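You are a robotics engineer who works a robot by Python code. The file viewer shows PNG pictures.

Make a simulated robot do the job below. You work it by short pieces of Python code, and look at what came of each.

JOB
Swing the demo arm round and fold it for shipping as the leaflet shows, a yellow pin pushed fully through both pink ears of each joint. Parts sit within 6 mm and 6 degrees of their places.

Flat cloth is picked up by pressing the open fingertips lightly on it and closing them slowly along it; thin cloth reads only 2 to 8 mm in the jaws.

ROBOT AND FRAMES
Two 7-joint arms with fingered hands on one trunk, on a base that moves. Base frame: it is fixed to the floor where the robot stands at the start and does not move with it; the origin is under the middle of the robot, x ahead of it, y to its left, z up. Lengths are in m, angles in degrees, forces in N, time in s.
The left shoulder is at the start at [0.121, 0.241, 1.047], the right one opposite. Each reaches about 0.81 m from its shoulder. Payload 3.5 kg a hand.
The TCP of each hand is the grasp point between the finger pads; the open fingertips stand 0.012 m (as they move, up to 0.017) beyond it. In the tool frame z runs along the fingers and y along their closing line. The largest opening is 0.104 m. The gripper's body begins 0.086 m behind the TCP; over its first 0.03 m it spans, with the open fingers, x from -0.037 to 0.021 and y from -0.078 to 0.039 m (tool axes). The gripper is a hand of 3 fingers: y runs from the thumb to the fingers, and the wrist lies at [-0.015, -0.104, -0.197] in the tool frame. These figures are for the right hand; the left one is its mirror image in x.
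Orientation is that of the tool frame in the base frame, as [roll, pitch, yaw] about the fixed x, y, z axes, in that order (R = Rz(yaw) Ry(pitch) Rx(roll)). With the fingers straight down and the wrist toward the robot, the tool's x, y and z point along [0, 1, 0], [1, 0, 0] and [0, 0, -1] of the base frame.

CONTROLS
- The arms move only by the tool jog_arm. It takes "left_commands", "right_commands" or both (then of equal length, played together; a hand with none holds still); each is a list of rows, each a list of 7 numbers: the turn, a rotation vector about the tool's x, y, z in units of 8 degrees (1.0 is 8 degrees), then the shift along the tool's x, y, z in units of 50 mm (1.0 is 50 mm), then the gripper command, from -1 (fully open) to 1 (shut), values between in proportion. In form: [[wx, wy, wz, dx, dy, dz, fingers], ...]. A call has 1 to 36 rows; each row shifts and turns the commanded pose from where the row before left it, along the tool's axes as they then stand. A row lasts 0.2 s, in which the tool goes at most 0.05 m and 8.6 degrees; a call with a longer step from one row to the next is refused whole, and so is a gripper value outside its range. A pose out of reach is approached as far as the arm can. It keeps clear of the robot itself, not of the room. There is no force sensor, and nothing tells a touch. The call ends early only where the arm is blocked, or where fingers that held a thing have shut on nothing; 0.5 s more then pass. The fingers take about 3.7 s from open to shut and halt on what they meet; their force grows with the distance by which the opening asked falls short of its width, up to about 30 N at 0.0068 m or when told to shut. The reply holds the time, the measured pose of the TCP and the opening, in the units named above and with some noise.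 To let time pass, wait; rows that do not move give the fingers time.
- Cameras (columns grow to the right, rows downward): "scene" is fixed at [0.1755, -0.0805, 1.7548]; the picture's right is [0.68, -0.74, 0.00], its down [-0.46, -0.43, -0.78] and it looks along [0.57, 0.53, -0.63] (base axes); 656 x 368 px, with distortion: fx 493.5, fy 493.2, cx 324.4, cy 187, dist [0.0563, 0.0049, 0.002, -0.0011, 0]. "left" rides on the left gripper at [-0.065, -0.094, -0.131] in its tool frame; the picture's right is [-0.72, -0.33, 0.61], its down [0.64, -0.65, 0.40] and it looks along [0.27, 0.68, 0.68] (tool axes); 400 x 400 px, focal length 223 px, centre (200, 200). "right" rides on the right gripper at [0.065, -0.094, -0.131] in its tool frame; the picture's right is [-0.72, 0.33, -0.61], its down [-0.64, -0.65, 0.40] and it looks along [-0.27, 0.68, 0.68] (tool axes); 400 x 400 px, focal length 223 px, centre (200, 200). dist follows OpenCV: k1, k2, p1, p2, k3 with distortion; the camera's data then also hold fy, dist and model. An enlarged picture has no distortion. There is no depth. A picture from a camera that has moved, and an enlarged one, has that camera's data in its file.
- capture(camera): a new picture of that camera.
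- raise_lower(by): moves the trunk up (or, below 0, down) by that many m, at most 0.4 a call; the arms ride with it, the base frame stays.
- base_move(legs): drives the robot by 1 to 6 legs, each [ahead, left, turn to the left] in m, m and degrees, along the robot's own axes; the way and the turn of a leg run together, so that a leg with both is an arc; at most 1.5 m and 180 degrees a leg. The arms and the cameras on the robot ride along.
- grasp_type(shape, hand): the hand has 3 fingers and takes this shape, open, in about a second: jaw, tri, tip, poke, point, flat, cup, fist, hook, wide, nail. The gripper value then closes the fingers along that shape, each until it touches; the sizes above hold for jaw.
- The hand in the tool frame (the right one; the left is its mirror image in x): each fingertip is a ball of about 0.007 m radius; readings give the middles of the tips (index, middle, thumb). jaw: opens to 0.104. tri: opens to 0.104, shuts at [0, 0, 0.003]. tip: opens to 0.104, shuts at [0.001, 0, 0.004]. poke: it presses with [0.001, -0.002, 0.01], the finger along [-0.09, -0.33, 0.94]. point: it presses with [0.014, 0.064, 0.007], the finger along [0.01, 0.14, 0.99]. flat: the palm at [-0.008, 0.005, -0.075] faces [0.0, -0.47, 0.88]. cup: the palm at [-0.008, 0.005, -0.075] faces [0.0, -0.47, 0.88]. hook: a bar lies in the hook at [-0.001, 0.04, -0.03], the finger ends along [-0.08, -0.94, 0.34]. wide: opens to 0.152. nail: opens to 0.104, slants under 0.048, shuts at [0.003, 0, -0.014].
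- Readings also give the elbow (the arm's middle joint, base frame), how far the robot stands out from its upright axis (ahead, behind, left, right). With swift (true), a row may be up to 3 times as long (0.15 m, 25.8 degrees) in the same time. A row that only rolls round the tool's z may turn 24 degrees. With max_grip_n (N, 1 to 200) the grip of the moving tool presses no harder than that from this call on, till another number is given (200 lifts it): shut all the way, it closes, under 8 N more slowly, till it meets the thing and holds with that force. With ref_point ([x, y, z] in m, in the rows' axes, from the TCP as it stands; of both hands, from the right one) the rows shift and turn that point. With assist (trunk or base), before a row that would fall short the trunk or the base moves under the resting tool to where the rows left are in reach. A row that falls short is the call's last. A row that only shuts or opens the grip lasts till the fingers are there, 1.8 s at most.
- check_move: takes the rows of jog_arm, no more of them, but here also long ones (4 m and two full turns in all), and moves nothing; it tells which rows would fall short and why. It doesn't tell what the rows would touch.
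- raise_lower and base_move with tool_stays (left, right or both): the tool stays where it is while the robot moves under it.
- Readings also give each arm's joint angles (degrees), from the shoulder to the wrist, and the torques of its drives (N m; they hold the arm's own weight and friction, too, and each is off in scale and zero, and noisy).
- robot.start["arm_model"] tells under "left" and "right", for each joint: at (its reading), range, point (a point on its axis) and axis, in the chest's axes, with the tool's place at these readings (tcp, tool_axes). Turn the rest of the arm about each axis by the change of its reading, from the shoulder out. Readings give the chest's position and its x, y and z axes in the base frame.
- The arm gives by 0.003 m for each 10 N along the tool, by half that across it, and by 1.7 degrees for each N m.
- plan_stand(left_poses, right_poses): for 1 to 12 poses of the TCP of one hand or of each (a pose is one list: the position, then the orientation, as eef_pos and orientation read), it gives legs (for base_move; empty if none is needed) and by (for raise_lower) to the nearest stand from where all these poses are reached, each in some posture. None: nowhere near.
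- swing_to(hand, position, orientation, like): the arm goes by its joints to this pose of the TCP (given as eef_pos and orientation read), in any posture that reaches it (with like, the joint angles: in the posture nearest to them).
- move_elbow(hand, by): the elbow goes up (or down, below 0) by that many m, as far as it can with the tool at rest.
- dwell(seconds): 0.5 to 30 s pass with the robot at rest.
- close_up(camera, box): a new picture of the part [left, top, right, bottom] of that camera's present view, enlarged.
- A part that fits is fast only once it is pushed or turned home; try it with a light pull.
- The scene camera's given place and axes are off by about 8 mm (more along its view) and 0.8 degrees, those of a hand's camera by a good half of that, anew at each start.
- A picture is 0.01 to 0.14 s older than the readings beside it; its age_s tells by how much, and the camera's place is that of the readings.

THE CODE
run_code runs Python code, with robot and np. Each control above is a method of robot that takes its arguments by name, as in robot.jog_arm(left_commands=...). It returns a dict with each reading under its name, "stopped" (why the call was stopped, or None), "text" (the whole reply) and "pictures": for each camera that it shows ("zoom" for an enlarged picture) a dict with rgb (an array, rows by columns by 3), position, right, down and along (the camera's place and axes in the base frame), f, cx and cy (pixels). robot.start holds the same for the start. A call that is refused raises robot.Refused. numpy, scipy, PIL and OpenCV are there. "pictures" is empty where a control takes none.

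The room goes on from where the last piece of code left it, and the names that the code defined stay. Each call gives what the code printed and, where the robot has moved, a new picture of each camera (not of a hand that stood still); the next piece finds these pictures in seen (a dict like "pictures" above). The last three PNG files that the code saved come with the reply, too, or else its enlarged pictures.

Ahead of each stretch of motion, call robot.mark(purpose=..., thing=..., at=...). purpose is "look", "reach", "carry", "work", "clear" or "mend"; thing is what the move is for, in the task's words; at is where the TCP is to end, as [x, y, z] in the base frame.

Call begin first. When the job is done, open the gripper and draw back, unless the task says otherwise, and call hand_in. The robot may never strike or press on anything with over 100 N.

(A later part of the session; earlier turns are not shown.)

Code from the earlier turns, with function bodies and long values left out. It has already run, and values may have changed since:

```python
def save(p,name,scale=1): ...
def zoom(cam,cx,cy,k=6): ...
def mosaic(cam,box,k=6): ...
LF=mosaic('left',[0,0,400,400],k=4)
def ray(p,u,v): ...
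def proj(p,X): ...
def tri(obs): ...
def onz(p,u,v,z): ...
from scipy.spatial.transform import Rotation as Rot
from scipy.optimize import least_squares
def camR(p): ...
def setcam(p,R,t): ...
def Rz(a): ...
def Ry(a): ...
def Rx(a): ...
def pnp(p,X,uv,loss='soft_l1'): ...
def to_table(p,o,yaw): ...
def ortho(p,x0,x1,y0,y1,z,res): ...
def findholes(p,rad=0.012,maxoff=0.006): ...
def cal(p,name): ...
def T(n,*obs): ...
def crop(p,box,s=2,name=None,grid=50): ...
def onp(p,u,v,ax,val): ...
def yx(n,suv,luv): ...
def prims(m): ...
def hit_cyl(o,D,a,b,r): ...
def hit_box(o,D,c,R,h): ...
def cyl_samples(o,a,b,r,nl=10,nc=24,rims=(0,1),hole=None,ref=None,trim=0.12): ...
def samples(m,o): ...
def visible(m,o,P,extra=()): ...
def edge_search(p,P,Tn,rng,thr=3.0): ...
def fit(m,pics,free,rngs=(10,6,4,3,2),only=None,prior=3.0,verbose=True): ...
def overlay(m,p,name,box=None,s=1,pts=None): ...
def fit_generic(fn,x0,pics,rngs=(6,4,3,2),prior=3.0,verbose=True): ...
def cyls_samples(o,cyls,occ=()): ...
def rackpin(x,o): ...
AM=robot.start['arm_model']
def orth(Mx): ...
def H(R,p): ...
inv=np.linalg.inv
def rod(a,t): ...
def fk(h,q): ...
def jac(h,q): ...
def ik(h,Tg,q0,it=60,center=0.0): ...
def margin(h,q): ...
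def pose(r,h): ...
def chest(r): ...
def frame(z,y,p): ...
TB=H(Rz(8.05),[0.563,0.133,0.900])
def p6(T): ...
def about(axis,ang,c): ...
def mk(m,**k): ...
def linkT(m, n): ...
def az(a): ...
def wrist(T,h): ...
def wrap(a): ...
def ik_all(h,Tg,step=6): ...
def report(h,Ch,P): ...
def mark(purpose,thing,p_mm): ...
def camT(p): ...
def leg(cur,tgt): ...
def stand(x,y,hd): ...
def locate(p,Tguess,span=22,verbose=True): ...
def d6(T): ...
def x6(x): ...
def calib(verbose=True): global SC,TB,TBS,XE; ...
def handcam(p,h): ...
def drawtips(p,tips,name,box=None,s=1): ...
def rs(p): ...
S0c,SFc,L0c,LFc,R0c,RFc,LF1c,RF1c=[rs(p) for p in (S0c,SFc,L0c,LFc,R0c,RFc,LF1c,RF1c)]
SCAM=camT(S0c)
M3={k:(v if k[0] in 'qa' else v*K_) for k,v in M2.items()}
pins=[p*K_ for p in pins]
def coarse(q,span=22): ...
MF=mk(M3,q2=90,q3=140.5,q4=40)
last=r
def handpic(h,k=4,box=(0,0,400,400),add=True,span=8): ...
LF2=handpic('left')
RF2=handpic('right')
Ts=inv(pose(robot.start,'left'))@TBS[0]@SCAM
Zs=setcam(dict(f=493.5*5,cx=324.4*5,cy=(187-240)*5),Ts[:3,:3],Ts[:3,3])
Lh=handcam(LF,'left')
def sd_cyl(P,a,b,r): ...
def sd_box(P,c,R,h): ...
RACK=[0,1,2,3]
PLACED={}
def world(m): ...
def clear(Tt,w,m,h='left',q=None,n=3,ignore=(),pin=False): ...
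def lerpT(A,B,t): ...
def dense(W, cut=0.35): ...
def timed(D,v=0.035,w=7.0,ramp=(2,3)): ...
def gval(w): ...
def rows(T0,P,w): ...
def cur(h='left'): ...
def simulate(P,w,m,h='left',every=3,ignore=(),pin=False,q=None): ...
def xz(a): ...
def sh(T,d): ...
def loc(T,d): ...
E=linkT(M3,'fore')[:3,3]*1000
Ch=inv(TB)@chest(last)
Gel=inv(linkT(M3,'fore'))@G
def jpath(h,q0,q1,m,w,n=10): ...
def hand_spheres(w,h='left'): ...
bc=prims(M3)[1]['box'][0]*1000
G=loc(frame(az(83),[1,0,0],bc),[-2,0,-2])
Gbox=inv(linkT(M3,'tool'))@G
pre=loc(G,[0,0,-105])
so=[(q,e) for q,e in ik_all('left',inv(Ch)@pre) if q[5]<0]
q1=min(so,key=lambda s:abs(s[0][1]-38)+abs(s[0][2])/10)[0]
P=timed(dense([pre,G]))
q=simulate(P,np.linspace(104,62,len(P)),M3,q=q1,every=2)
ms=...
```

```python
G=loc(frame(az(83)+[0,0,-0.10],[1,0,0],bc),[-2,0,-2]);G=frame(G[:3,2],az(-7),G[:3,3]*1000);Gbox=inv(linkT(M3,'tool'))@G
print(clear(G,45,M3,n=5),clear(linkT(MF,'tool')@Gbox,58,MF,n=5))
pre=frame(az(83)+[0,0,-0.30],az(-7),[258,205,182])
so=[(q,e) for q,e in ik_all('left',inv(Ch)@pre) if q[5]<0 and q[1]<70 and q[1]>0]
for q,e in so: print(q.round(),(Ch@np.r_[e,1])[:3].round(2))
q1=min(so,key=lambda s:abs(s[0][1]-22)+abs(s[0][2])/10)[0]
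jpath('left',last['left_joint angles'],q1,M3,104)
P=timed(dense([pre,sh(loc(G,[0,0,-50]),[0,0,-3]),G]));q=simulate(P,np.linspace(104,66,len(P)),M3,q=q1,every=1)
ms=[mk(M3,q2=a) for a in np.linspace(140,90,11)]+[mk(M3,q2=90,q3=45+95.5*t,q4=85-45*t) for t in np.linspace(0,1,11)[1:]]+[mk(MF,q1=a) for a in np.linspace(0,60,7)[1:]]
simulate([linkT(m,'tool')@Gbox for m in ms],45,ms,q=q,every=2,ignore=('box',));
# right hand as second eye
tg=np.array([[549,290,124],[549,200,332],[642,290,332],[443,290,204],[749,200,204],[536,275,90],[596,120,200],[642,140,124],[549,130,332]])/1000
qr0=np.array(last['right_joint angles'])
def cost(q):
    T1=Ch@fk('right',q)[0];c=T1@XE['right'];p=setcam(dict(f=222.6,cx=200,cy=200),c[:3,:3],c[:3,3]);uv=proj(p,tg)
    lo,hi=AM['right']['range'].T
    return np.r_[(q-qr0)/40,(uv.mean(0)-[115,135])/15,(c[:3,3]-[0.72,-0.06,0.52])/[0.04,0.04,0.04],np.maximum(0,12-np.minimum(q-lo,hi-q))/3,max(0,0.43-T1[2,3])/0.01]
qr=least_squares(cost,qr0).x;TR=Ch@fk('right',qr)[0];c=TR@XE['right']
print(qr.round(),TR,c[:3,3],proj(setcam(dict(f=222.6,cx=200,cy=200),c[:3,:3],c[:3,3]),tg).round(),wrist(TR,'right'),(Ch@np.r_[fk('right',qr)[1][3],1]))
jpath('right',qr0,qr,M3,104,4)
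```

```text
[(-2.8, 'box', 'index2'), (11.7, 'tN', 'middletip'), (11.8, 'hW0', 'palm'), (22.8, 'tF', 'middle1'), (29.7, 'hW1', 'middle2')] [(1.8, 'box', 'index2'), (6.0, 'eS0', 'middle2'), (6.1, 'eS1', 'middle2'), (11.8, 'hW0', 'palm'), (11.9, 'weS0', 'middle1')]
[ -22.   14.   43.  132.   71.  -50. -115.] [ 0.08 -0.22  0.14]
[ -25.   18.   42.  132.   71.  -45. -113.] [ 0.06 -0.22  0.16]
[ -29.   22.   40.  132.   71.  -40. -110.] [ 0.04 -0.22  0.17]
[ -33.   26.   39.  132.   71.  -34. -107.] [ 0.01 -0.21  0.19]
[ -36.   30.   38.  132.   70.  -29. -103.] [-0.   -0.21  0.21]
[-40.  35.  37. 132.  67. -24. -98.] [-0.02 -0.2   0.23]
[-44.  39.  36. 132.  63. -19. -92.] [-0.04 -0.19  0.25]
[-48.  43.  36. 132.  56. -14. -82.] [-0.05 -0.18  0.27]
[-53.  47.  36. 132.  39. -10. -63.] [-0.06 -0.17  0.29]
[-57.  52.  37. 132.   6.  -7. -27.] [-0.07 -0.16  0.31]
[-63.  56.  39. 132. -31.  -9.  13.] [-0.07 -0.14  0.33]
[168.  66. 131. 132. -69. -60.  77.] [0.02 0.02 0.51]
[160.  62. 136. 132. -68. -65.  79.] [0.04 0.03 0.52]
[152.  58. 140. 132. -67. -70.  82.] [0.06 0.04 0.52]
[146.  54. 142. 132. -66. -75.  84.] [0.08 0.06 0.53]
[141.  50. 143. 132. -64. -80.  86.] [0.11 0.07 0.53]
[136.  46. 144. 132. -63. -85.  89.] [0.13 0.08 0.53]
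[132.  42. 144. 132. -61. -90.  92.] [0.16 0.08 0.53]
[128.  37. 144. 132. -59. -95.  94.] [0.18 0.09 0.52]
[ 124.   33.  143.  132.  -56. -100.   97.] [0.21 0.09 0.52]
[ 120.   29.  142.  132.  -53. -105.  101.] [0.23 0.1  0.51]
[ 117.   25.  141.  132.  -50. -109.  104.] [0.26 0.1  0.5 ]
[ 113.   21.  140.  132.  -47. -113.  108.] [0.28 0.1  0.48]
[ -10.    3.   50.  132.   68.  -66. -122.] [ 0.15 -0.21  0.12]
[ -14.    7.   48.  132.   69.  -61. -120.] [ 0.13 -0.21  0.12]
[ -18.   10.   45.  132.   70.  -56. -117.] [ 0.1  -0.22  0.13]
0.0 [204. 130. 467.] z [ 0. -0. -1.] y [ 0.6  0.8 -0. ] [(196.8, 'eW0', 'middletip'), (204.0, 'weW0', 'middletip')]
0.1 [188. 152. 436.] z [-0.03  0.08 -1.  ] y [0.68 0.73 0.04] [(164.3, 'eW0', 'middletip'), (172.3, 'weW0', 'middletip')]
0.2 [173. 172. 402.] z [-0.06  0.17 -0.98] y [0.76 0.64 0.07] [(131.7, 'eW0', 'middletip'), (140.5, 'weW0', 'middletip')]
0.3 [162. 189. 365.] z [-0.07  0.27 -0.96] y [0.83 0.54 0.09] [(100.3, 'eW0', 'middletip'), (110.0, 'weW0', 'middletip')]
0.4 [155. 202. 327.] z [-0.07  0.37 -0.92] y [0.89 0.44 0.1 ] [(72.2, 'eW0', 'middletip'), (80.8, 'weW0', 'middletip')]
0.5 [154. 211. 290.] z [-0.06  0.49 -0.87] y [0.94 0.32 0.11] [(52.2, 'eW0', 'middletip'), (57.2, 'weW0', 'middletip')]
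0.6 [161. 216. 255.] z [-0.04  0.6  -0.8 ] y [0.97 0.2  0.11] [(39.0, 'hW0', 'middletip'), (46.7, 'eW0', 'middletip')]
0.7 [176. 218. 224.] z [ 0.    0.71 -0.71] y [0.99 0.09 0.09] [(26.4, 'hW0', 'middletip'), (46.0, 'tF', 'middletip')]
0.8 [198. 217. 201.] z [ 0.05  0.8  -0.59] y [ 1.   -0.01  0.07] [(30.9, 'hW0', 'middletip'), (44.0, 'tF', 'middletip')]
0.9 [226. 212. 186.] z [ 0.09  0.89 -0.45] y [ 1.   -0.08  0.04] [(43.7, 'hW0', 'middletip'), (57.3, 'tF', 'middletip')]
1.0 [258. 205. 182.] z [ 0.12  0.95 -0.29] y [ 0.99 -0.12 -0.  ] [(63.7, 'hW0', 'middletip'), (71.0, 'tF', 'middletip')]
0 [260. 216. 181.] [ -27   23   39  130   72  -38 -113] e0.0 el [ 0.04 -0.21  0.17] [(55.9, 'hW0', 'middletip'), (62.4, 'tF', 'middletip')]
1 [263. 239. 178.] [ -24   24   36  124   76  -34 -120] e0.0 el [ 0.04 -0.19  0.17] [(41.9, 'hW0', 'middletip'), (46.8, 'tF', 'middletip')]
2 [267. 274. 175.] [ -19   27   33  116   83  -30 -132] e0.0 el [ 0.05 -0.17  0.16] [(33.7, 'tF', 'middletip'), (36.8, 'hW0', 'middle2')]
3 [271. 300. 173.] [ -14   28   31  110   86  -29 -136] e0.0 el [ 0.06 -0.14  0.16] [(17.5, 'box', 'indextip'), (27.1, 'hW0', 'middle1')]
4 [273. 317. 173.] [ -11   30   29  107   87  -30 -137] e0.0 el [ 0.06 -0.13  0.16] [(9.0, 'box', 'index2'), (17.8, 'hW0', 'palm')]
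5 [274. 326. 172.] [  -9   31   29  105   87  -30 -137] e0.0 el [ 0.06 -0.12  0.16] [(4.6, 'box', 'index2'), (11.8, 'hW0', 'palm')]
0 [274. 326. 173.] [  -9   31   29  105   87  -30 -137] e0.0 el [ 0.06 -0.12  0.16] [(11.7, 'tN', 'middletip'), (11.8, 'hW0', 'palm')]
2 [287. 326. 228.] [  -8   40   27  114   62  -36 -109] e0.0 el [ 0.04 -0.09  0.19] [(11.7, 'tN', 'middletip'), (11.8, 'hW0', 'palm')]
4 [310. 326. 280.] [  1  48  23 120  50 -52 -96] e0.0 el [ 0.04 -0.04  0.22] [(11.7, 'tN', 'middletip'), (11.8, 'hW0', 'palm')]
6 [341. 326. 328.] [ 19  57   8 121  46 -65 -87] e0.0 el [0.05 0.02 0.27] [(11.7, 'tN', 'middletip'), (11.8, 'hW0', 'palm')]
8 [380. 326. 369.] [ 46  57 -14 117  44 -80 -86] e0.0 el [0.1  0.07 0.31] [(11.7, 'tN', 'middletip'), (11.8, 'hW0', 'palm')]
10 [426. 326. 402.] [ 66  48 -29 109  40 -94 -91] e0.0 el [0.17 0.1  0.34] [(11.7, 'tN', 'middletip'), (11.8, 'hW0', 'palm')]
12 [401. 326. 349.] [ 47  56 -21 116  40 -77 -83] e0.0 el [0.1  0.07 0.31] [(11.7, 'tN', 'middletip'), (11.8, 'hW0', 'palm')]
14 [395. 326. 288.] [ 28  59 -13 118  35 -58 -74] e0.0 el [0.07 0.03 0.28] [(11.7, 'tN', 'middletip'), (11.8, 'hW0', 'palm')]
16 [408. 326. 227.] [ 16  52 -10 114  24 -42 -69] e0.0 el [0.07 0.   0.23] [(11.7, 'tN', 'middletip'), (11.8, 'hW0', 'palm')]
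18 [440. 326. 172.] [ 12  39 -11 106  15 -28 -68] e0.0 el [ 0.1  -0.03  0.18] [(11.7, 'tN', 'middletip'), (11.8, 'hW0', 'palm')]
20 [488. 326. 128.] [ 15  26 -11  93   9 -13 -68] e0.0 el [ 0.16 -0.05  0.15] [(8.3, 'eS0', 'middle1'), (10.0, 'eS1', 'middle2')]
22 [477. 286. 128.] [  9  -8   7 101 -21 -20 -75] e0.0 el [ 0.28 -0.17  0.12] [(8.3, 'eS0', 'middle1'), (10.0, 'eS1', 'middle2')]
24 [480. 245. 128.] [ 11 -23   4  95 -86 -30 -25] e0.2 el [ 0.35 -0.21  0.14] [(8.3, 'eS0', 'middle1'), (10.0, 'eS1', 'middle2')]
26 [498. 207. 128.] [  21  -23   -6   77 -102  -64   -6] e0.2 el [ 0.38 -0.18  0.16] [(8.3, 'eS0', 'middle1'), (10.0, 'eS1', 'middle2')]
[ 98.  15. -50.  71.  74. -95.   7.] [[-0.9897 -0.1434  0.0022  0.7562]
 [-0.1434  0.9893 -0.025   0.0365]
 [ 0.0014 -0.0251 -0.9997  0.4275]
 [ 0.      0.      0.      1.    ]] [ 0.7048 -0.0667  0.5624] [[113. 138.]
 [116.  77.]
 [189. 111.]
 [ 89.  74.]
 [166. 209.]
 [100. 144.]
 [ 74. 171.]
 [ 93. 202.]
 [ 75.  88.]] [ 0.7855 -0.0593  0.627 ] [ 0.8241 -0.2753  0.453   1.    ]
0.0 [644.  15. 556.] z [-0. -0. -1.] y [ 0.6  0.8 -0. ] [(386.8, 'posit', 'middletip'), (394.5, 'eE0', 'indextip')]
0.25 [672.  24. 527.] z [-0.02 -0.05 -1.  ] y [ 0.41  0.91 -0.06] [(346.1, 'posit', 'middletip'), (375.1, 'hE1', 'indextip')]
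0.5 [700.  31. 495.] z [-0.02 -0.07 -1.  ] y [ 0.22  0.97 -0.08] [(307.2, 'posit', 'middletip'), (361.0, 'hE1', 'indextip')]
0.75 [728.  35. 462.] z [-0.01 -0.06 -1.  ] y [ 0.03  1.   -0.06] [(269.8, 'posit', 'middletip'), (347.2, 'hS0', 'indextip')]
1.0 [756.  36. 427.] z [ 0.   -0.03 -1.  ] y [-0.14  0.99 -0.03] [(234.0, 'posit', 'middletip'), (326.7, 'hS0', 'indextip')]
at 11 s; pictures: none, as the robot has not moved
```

```python
pre=frame(az(83)+[0,0,-0.30],az(-7),[255,188,180])
mark('reach','demo arm',G[:3,3]*1000)
r=robot.swing_to(hand='left',position=p6(TB@pre)[:3],orientation=p6(TB@pre)[3:],like=[-28,18,42,135,71,-45,-113]);last=r
print(r['stopped'],r['text'])
print(d6(inv(pre)@cur()))
LF3=handpic('left');calib()
overlay(M3,LF3,'a.png',box=(0,0,1600,1600),s=0.8);
```

```text
None time_s: 13.6
left_eef_pos: [0.801, 0.3509, 1.059]
left_orientation: [179.1, -73.3, 92.0]
left_gripper_width: 0.1037
left_shape: jaw
left_fingertips: [[-0.0059, 0.0575, 0.0033], [0.011, 0.0596, 0.0038], [0.0008, -0.0592, 0.002]]
left_joint angles: [-38.5, 26.9, 38.6, 134.6, 70.6, -29.7, -105.6]
left_joint torques: [-0.85, 5.11, 4.0, 3.59, 0.33, 0.78, 0.0]
left_elbow: [0.6047, -0.0922, 1.0824]
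right_eef_pos: [1.2099, 0.2336, 1.436]
right_orientation: [-179.9, 0.1, 151.1]
right_gripper_width: 0.1036
right_shape: jaw
right_fingertips: [[0.0057, 0.0581, 0.0027], [-0.011, 0.0591, 0.0039], [-0.0001, -0.0596, 0.0019]]
right_joint angles: [123.2, -3.7, -56.8, 62.0, 65.6, -115.2, 58.0]
right_joint torques: [11.51, 1.86, 4.58, 0.45, -0.46, 0.35, 0.03]
right_elbow: [1.3215, -0.0154, 1.4499]
trunk travel left (down, up): [-0.387, 0.367]
robot x, y, heading: [1.0058, -0.1839, 61.1]
stands out: [0.541, 0.24, 0.5, 0.301]
chest position: [1.0161, -0.1618, 1.2938]
chest axes: [[0.4809, 0.8741, -0.0682], [-0.8762, 0.482, 0.0001], [0.0329, 0.0598, 0.9977]]
[-0.2   0.57 -0.79  0.12  0.03 -0.26]
locate (7.884008407592773, 0.0, 2, 4) 13 0.18 [0.1466 0.0546 0.1504]
[ 11.38  -4.83 -20.47  -0.04  -0.06   0.09  -4.09   1.61   0.47   0.43  -0.18   0.04   0.41  -2.68  -1.53   0.51  -0.17  -0.53   1.75   0.17  -0.05  -0.04
  -0.62   0.24   0.03   0.44  -0.19   0.01]
[1.66 0.88 1.1  0.05 0.04 0.13 1.   1.44 1.2  0.08 0.08 0.11 1.24 1.71 1.3  0.09 0.09 0.14 1.72 0.79 0.93 0.08 0.75 0.77 0.08 0.75 0.81 0.07]
[[ 0.22 -0.51 -0.59 -0.02 -0.03  0.02]
 [-0.21  0.43 -0.21  0.14 -0.03  0.05]
 [ 0.77 -0.01  0.28  0.18  0.15  0.05]
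 [-1.22  0.12  1.05 -0.06  0.14 -0.11]
 [-0.98  0.26  0.04 -0.05 -0.   -0.11]
 [ 2.36 -0.65 -0.71 -0.04 -0.11  0.02]
 [-0.19  0.27  0.23 -0.06 -0.1   0.02]]
[575.41 129.68 879.53  -0.03  -0.06   8.15]
at 14 s; pictures: scene, left, a.png
```

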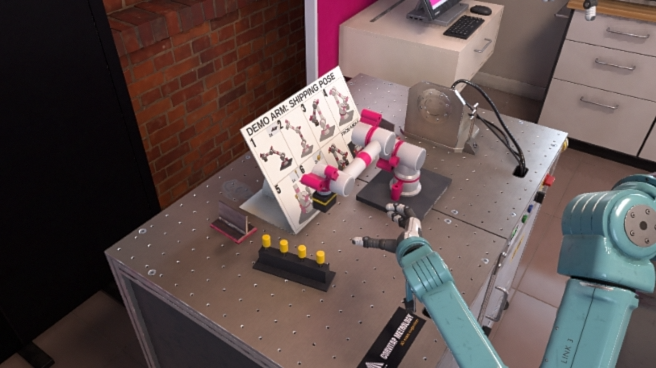

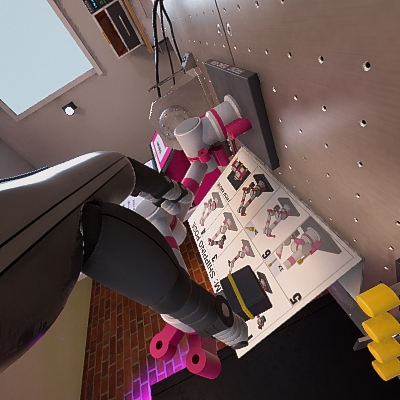

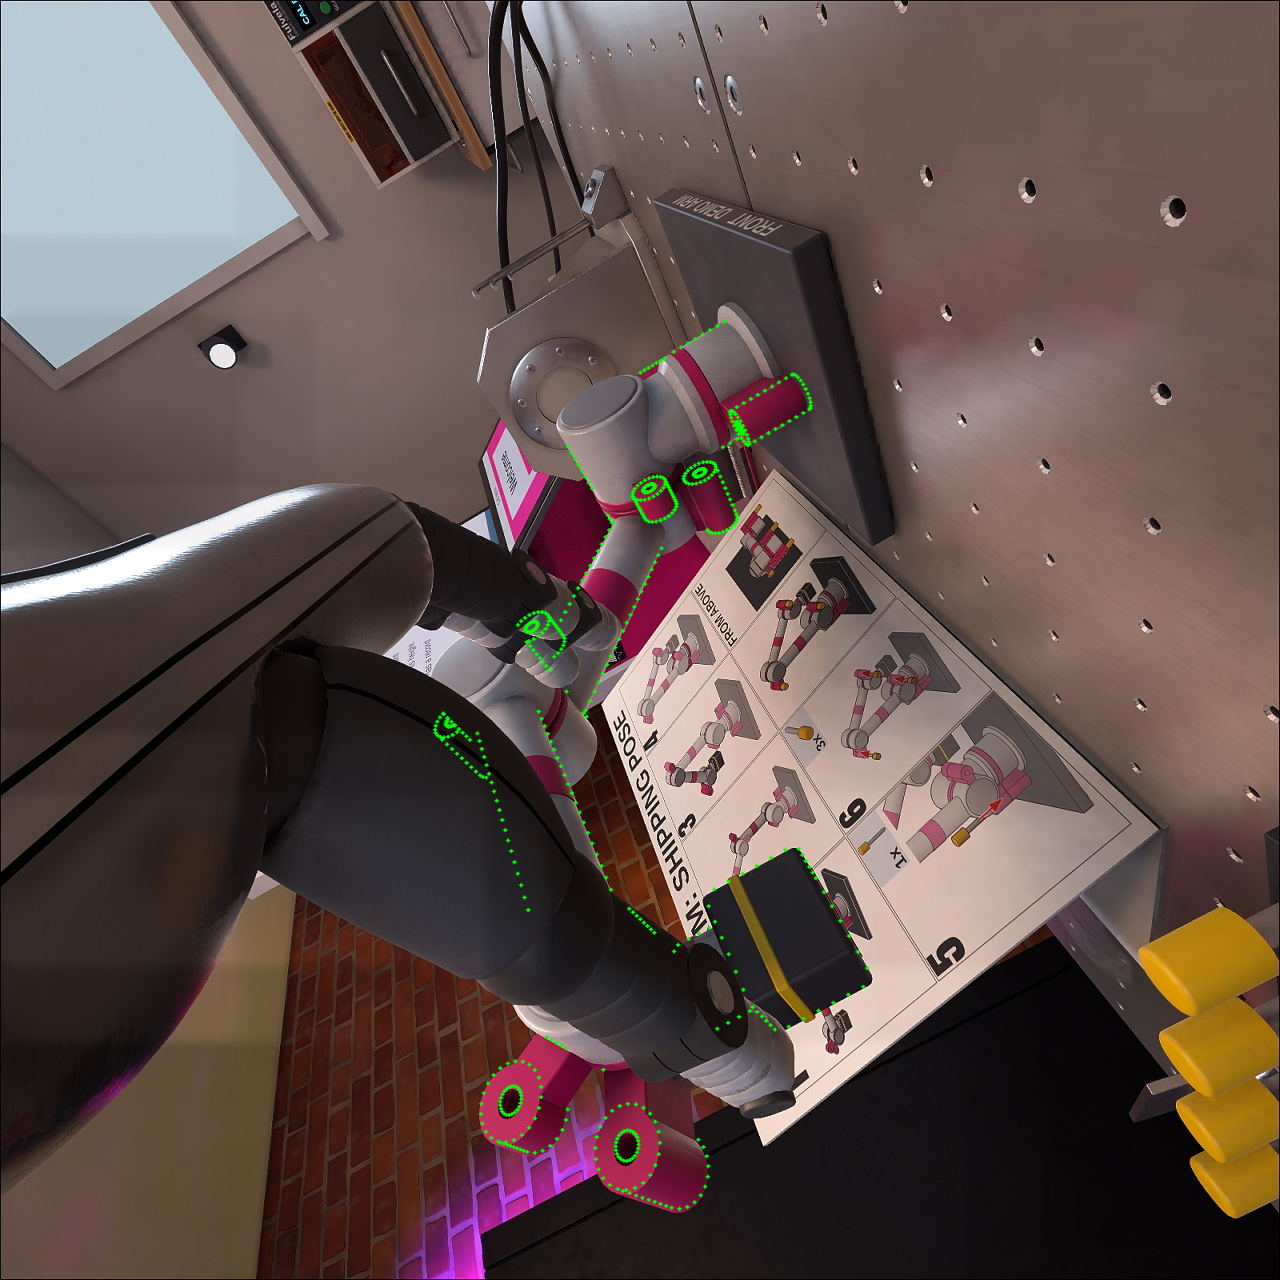

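```python
def scenepic(box=(280,20,480,240),k=6):
    p=mosaic('scene',list(box),k=k);return setcam(p,SCAM[:3,:3],SCAM[:3,3])
def tipsT(h='left'):
    T1=cur(h);return np.array(last[h+'_fingertips'])@T1[:3,:3].T+T1[:3,3]
Sx=scenepic((335,190,475,330));drawtips(Sx,tipsT(),'a.png',box=(0,0,840,840),s=1.6)
P=timed(dense([cur(),sh(loc(G,[0,0,-55]),[0,0,-3]),G]),v=0.028)
ms=[mk(M3,q2=a) for a in np.linspace(140,90,9)[1:]]+[mk(M3,q2=90,q3=45+95.5*t,q4=85-45*t) for t in np.linspace(0,1,13)[1:]]+[mk(MF,q1=a) for a in np.linspace(0,60,7)[1:]]
PP=P+[linkT(m,'tool')@Gbox for m in ms];print(len(P),len(PP))
print(robot.check_move(left_commands=rows(cur(),PP,70))['text'])
PR=[lerpT(cur('right'),TR,t) for t in np.cumsum([.6,.9,1,1,1,.9,.7,.4])/6.5]
print(robot.check_move(right_commands=rows(cur('right'),PR,104))['text'])
```

```text
8 34
every row is in reach
left fingertips at the last pose, as now bent (base frame): [[1.064, 0.457, 1.001], [1.062, 0.459, 1.018], [1.008, 0.355, 1.007]]
every row is in reach
right fingertips at the last pose, as now bent (base frame): [[1.296, 0.327, 1.302], [1.312, 0.333, 1.301], [1.335, 0.217, 1.306]]
at 14 s; pictures: scene, a.png
```

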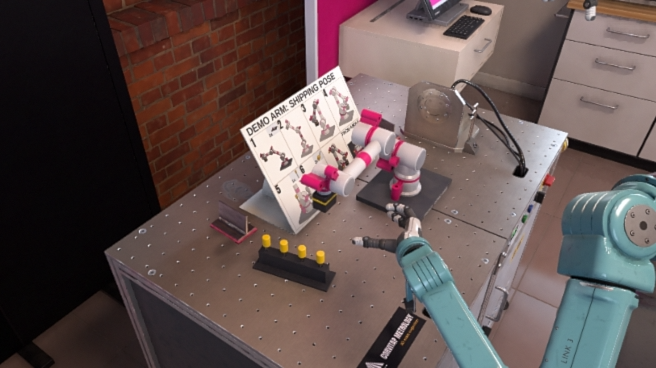

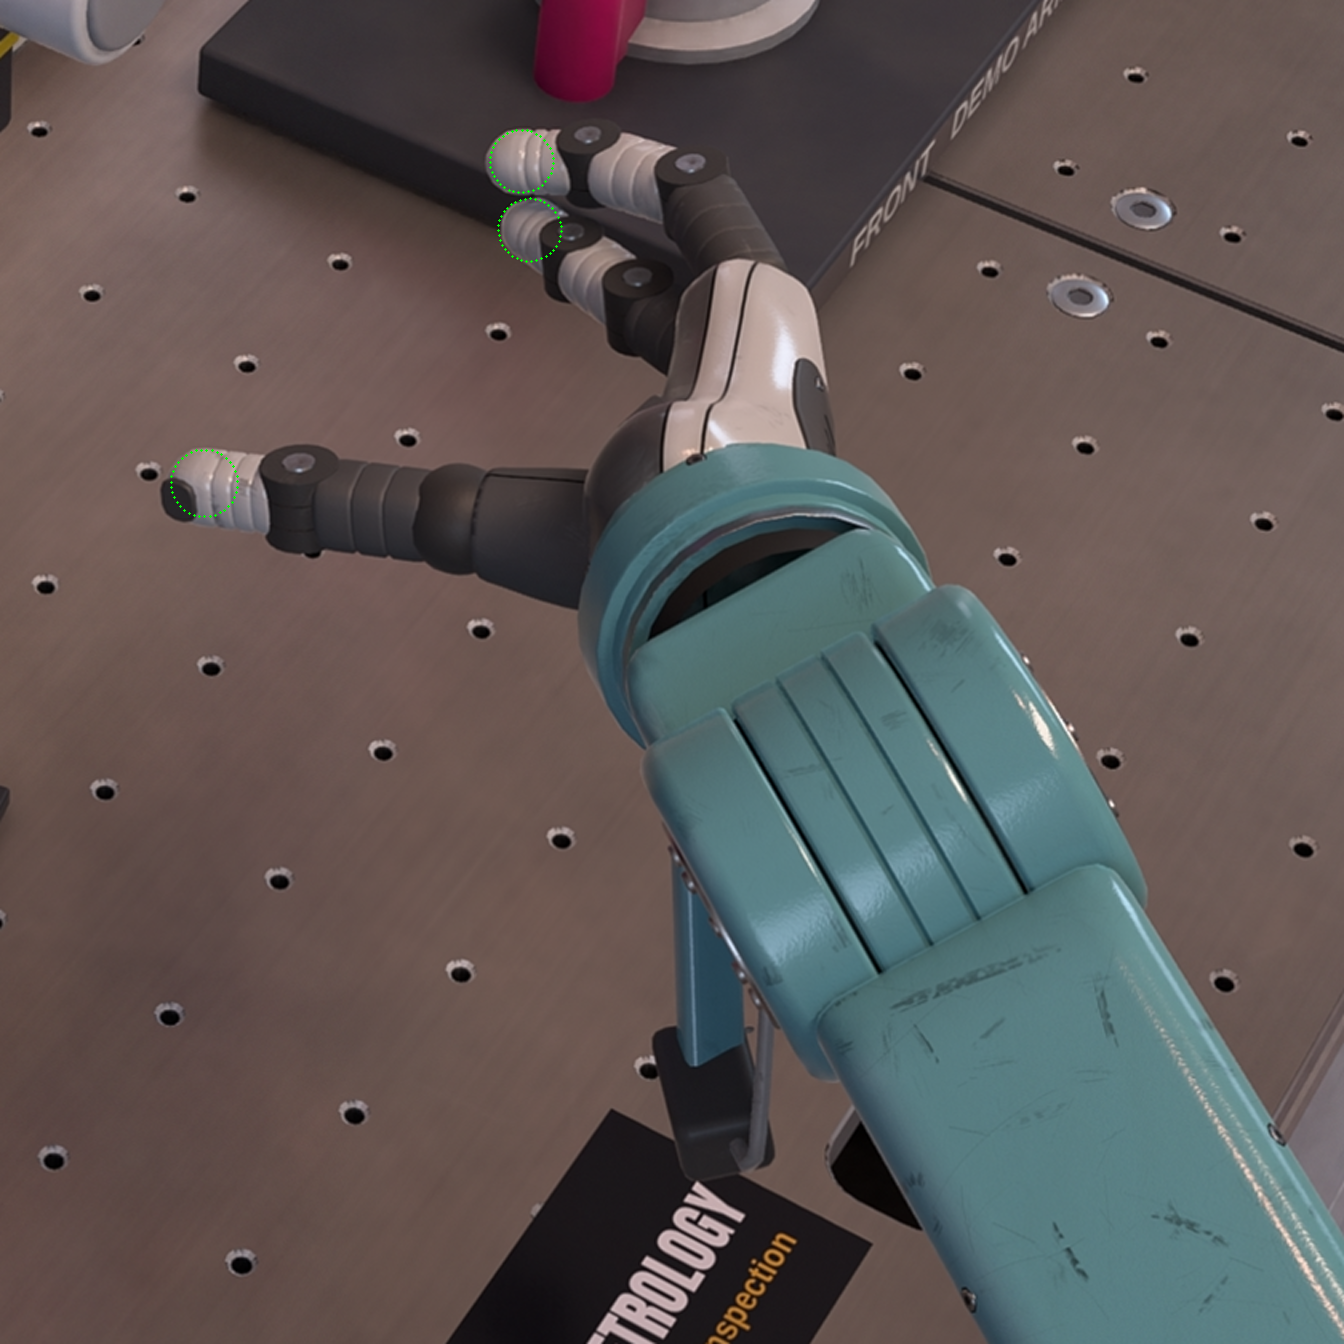

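```python
CMD={}
def show(r,h='left'):
    extra={k:v for k,v in r.items() if k not in robot.start and k!='pictures'}
    print('t',r['time_s'],'stopped',r['stopped'],extra,'w',r[h+'_gripper_width'],'tips',r[h+'_fingertips'])
    print(' q',r[h+'_joint angles'],'tau',r[h+'_joint torques'],'elbow',(inv(TB)@np.r_[r[h+'_elbow'],1])[:3].round(3),'chest z',r['chest position'][2])
    print(' tcp',(cur(h)[:3,3]*1000).round(1),'off cmd (table)',((cur(h)[:3,3]-(inv(TB)@CMD[h])[:3,3])*1000).round(1),Rot.from_matrix(cur(h)[:3,:3]@(inv(TB)@CMD[h])[:3,:3].T).as_rotvec(degrees=True).round(2))
def go(P,w,T0=None,h='left',**kw):
    global last
    T0=cur(h) if T0 is None else T0
    r=robot.jog_arm(**{h+'_commands':rows(T0,P,w)},**kw);last=r;CMD[h]=TB@P[-1];show(r,h);return r
def cmd(h='left'): return inv(TB)@CMD[h]
r=go(P+[G],[68]*len(P)+[0],right_commands=rows(cur('right'),PR+[PR[-1]],104))
RF4=handpic('right');LF4=handpic('left');calib()
S4=scenepic()
m=fit(M3,[S4,RF4],['bx','by','q1','q2','q3','q4'],rngs=(6,3,2))
overlay(m,S4,'a.png',s=1.7);overlay(m,RF4,'b.png',box=(0,0,1100,1100),s=1.3);overlay(m,LF4,'c.png',box=(400,400,1300,1300),s=1.2);
```

```text
t 17.7 stopped None {"left joints allow a turn about the tool's z of": [210.0, -90.0], "right joints allow a turn about the tool's z of": [110.0, -40.0]} w 0.0354 tips [[-0.0054, 0.0251, 0.0042], [0.0111, 0.0245, 0.0034], [-0.0001, -0.0289, 0.0032]]
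 q [-14.3, 39.3, 23.3, 104.8, 92.7, -19.6, -136.0] tau [3.34, 8.71, 4.63, 4.38, 0.19, 0.64, 0.05] elbow [ 0.028 -0.107  0.193] chest z 1.2937
 tcp [275.6 327.1 172.4] off cmd (table) [ 1.9  1.1 -0.1] [0.09 0.37 0.14]
locate (18.879383087158203, 0.0, 2, -2) 79 0.63 [ 0.7039 -0.0637  0.5593]
few holes 2
[ 12.74  -4.85 -21.02  -0.06  -0.06   0.15  -4.59   2.79   1.01   0.45  -0.2    0.     0.29  -1.22  -1.06   0.5   -0.21  -0.6    1.89   0.29  -0.34  -0.03
  -0.77   0.42   0.03   0.46  -0.08  -0.01]
[1.08 0.85 0.95 0.05 0.03 0.11 0.87 0.96 1.03 0.08 0.08 0.1  1.01 1.03 1.13 0.08 0.08 0.12 1.52 0.8  0.88 0.08 0.75 0.75 0.08 0.75 0.8  0.07]
[[ 0.37 -0.55 -0.53 -0.04 -0.04  0.  ]
 [-0.25  0.4  -0.16  0.15 -0.01  0.06]
 [ 0.75 -0.03  0.22  0.18  0.16  0.04]
 [-1.45  0.12  1.1  -0.04  0.17 -0.1 ]
 [-1.29  0.26  0.01 -0.04  0.   -0.11]
 [ 1.78 -0.76 -0.59 -0.01 -0.08  0.06]
 [-0.2   0.35  0.29 -0.04 -0.11  0.05]
 [ 0.19  0.12 -0.14 -0.05 -0.07 -0.06]]
[576.76 129.97 878.98  -0.05  -0.06   8.19]
{'bx': 594.51, 'by': 274.56, 'q1': 0.04, 'q2': 139.97, 'q3': 45.13, 'q4': 85.38} n 967 med 0.44
at 18 s; pictures: scene, right, left, a.png, b.png, c.png
```

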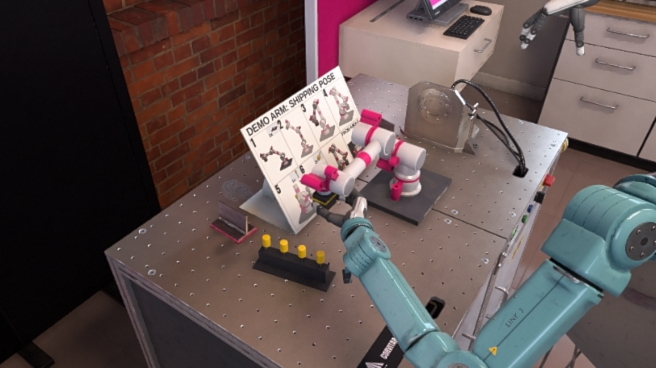

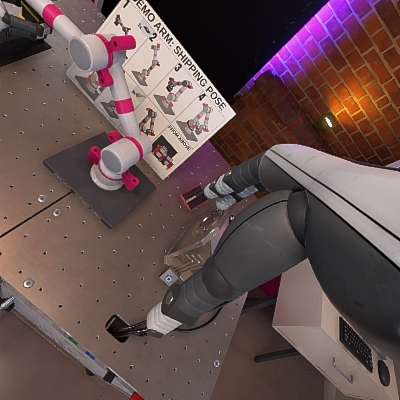

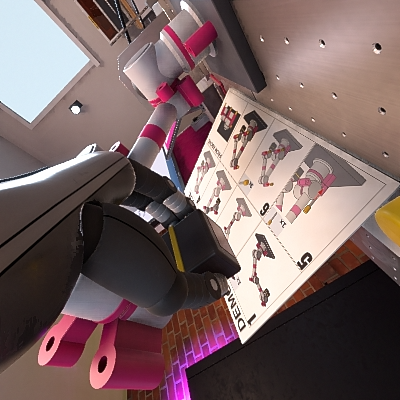

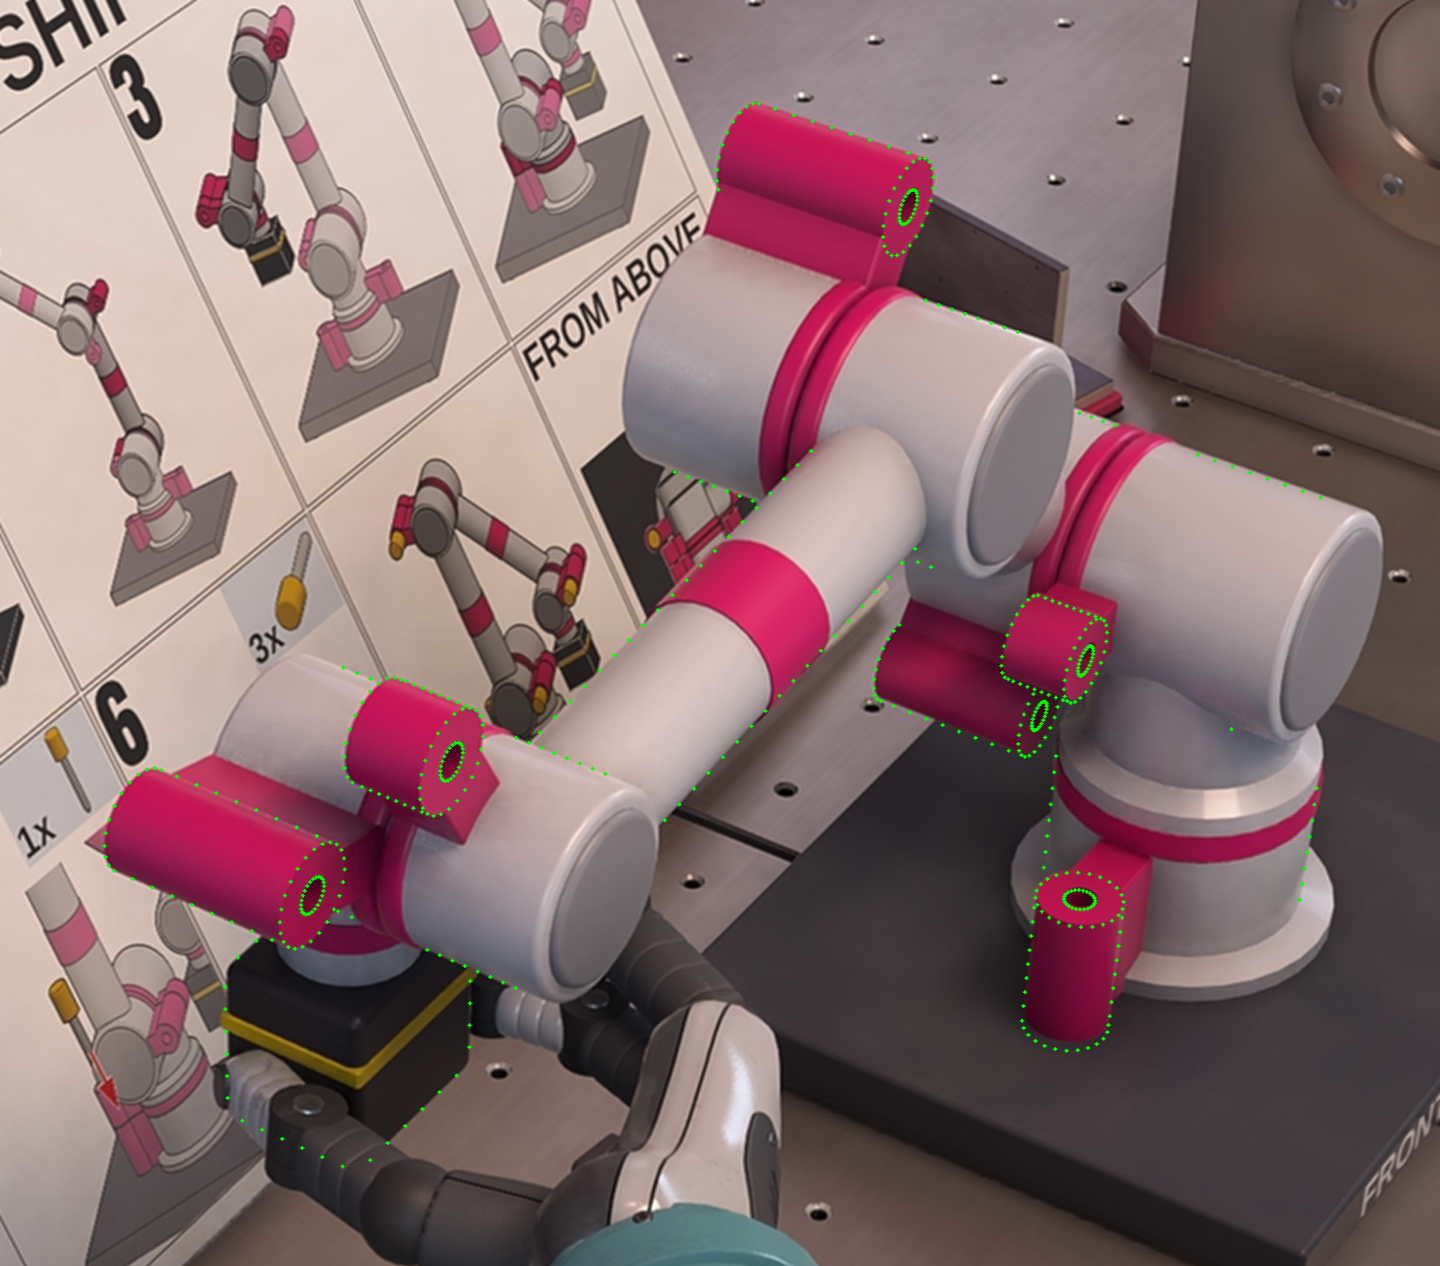

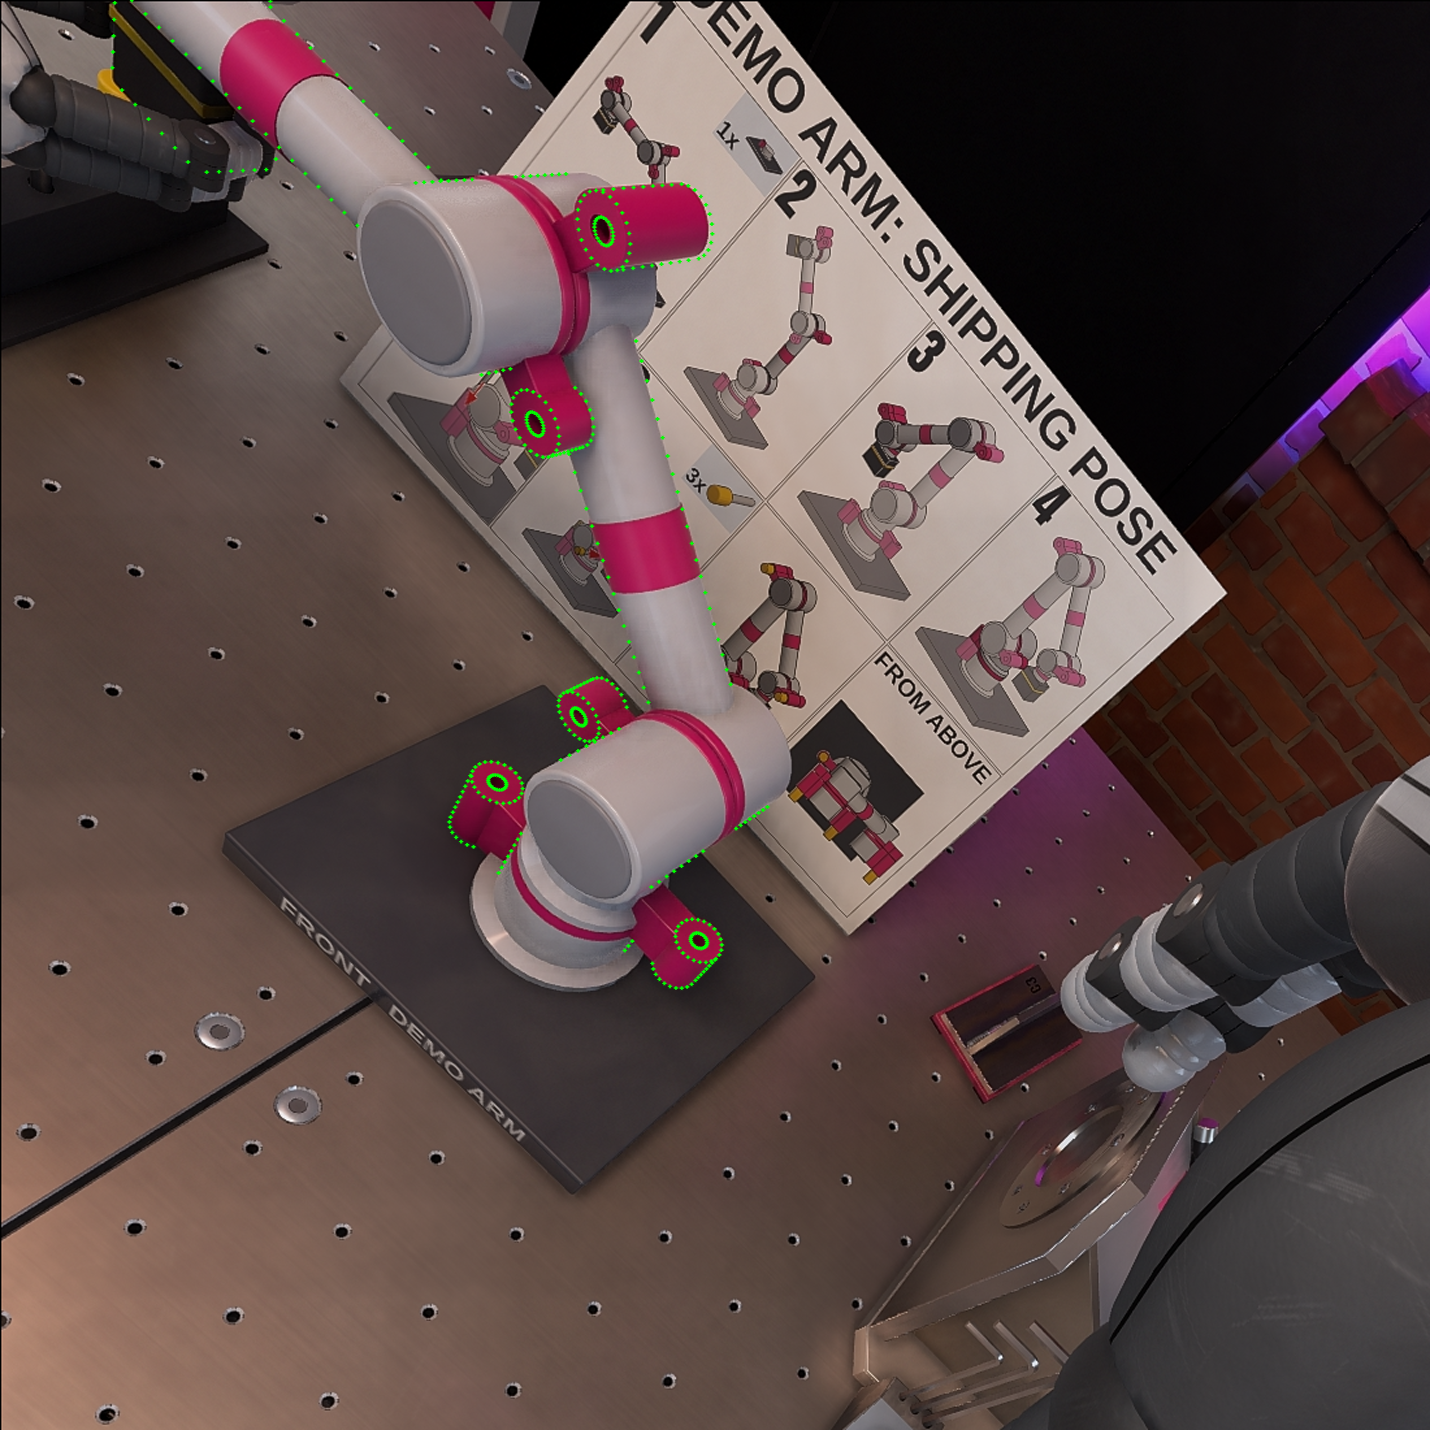

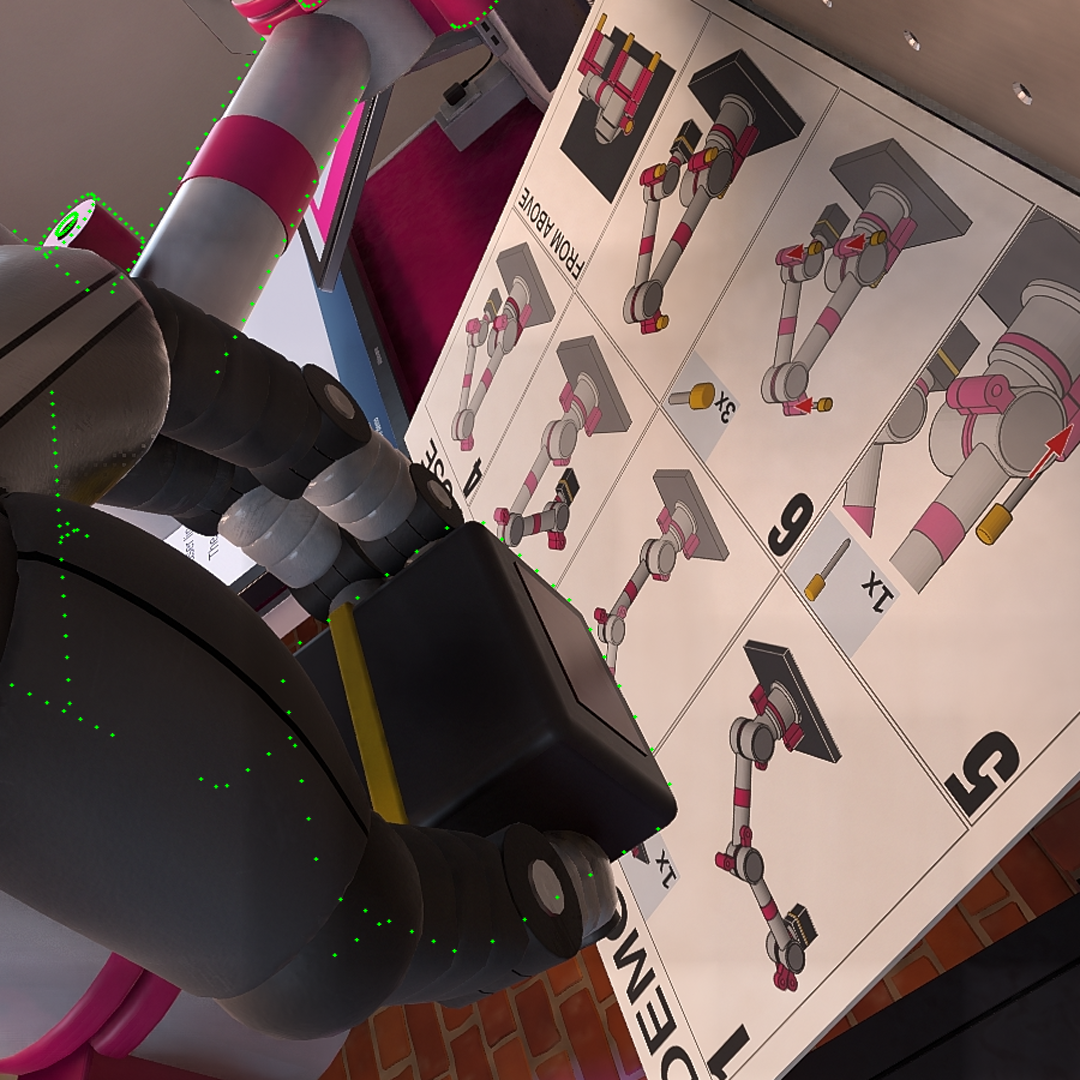

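```python
SFc['holes']=findholes(SFc)
def pnp2(p):
    Hs=p['holes'];R0=camR(p);t0=p['position'];rt=(Hs[:,0]>0.57)[:,None]
    f=lambda x:(proj(setcam(p,Rot.from_rotvec(x[:3]).as_matrix()@R0,t0+x[3:6]),Hs[:,:3]+rt*np.r_[x[6:8],0])-Hs[:,3:5]).ravel()
    s=least_squares(f,np.zeros(8),loss='soft_l1',f_scale=0.5,x_scale=0.01)
    print(rt.sum(),len(rt),s.x[3:]*1000,np.median(np.linalg.norm(s.fun.reshape(-1,2),axis=1)))
for p in (SFc,LF1c,RF1c,LF2,RF2,RF4): pnp2(p)
for p in (RF4,SFc):
    Hs=p['holes'];E_=np.array([onz(p,*h[3:5],0)-h[:3] for h in Hs])*1000
    print([(i,E_[abs(Hs[:,0]-i*0.05)<0.01,0].mean().round(2)) for i in range(24) if (abs(Hs[:,0]-i*0.05)<0.01).any()])
```

```text
70 171 [-1.7547  1.1427 -0.2576  2.1197 -0.103 ] 0.19740159879744296
62 147 [ -3.3563   2.8079 -23.7574   1.8241  -0.0167] 0.1939124109554669
77 102 [-16.6328   7.3693 -25.0885   1.8747   0.108 ] 0.1806736283030621
37 96 [-1.5229  1.0194  0.4949  1.9292  0.0003] 0.15813157795291122
90 90 [11.416  20.024   0.0106 11.3995 20.0211] 0.17869945409425048
57 79 [3.2218 0.834  1.7948 1.9005 0.0149] 0.14628672950297
[(1, np.float64(0.85)), (2, np.float64(0.51)), (5, np.float64(0.23)), (6, np.float64(-0.03)), (7, np.float64(-0.39)), (8, np.float64(-0.53)), (9, np.float64(-0.83)), (12, np.float64(0.48)), (13, np.float64(0.32)), (14, np.float64(0.2)), (15, np.float64(0.37)), (16, np.float64(0.37)), (17, np.float64(-0.11)), (18, np.float64(-0.24)), (19, np.float64(-0.44)), (20, np.float64(-0.44)), (21, np.float64(-0.25)), (22, np.float64(-0.18)), (23, np.float64(0.04))]
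[(0, np.float64(0.11)), (1, np.float64(0.08)), (2, np.float64(0.04)), (3, np.float64(-0.02)), (4, np.float64(-0.1)), (5, np.float64(-0.13)), (6, np.float64(-0.32)), (7, np.float64(-0.33)), (8, np.float64(-0.39)), (9, np.float64(-0.37)), (10, np.float64(-0.59)), (11, np.float64(-0.57)), (12, np.float64(1.1)), (13, np.float64(1.09)), (14, np.float64(1.01)), (15, np.float64(0.86)), (16, np.float64(1.12)), (17, np.float64(0.98)), (18, np.float64(0.48)), (19, np.float64(0.26)), (20, np.float64(0.08)), (21, np.float64(-0.26)), (22, np.float64(-0.27)), (23, np.float64(-0.55))]
at 18 s; pictures: none, as the robot has not moved
```

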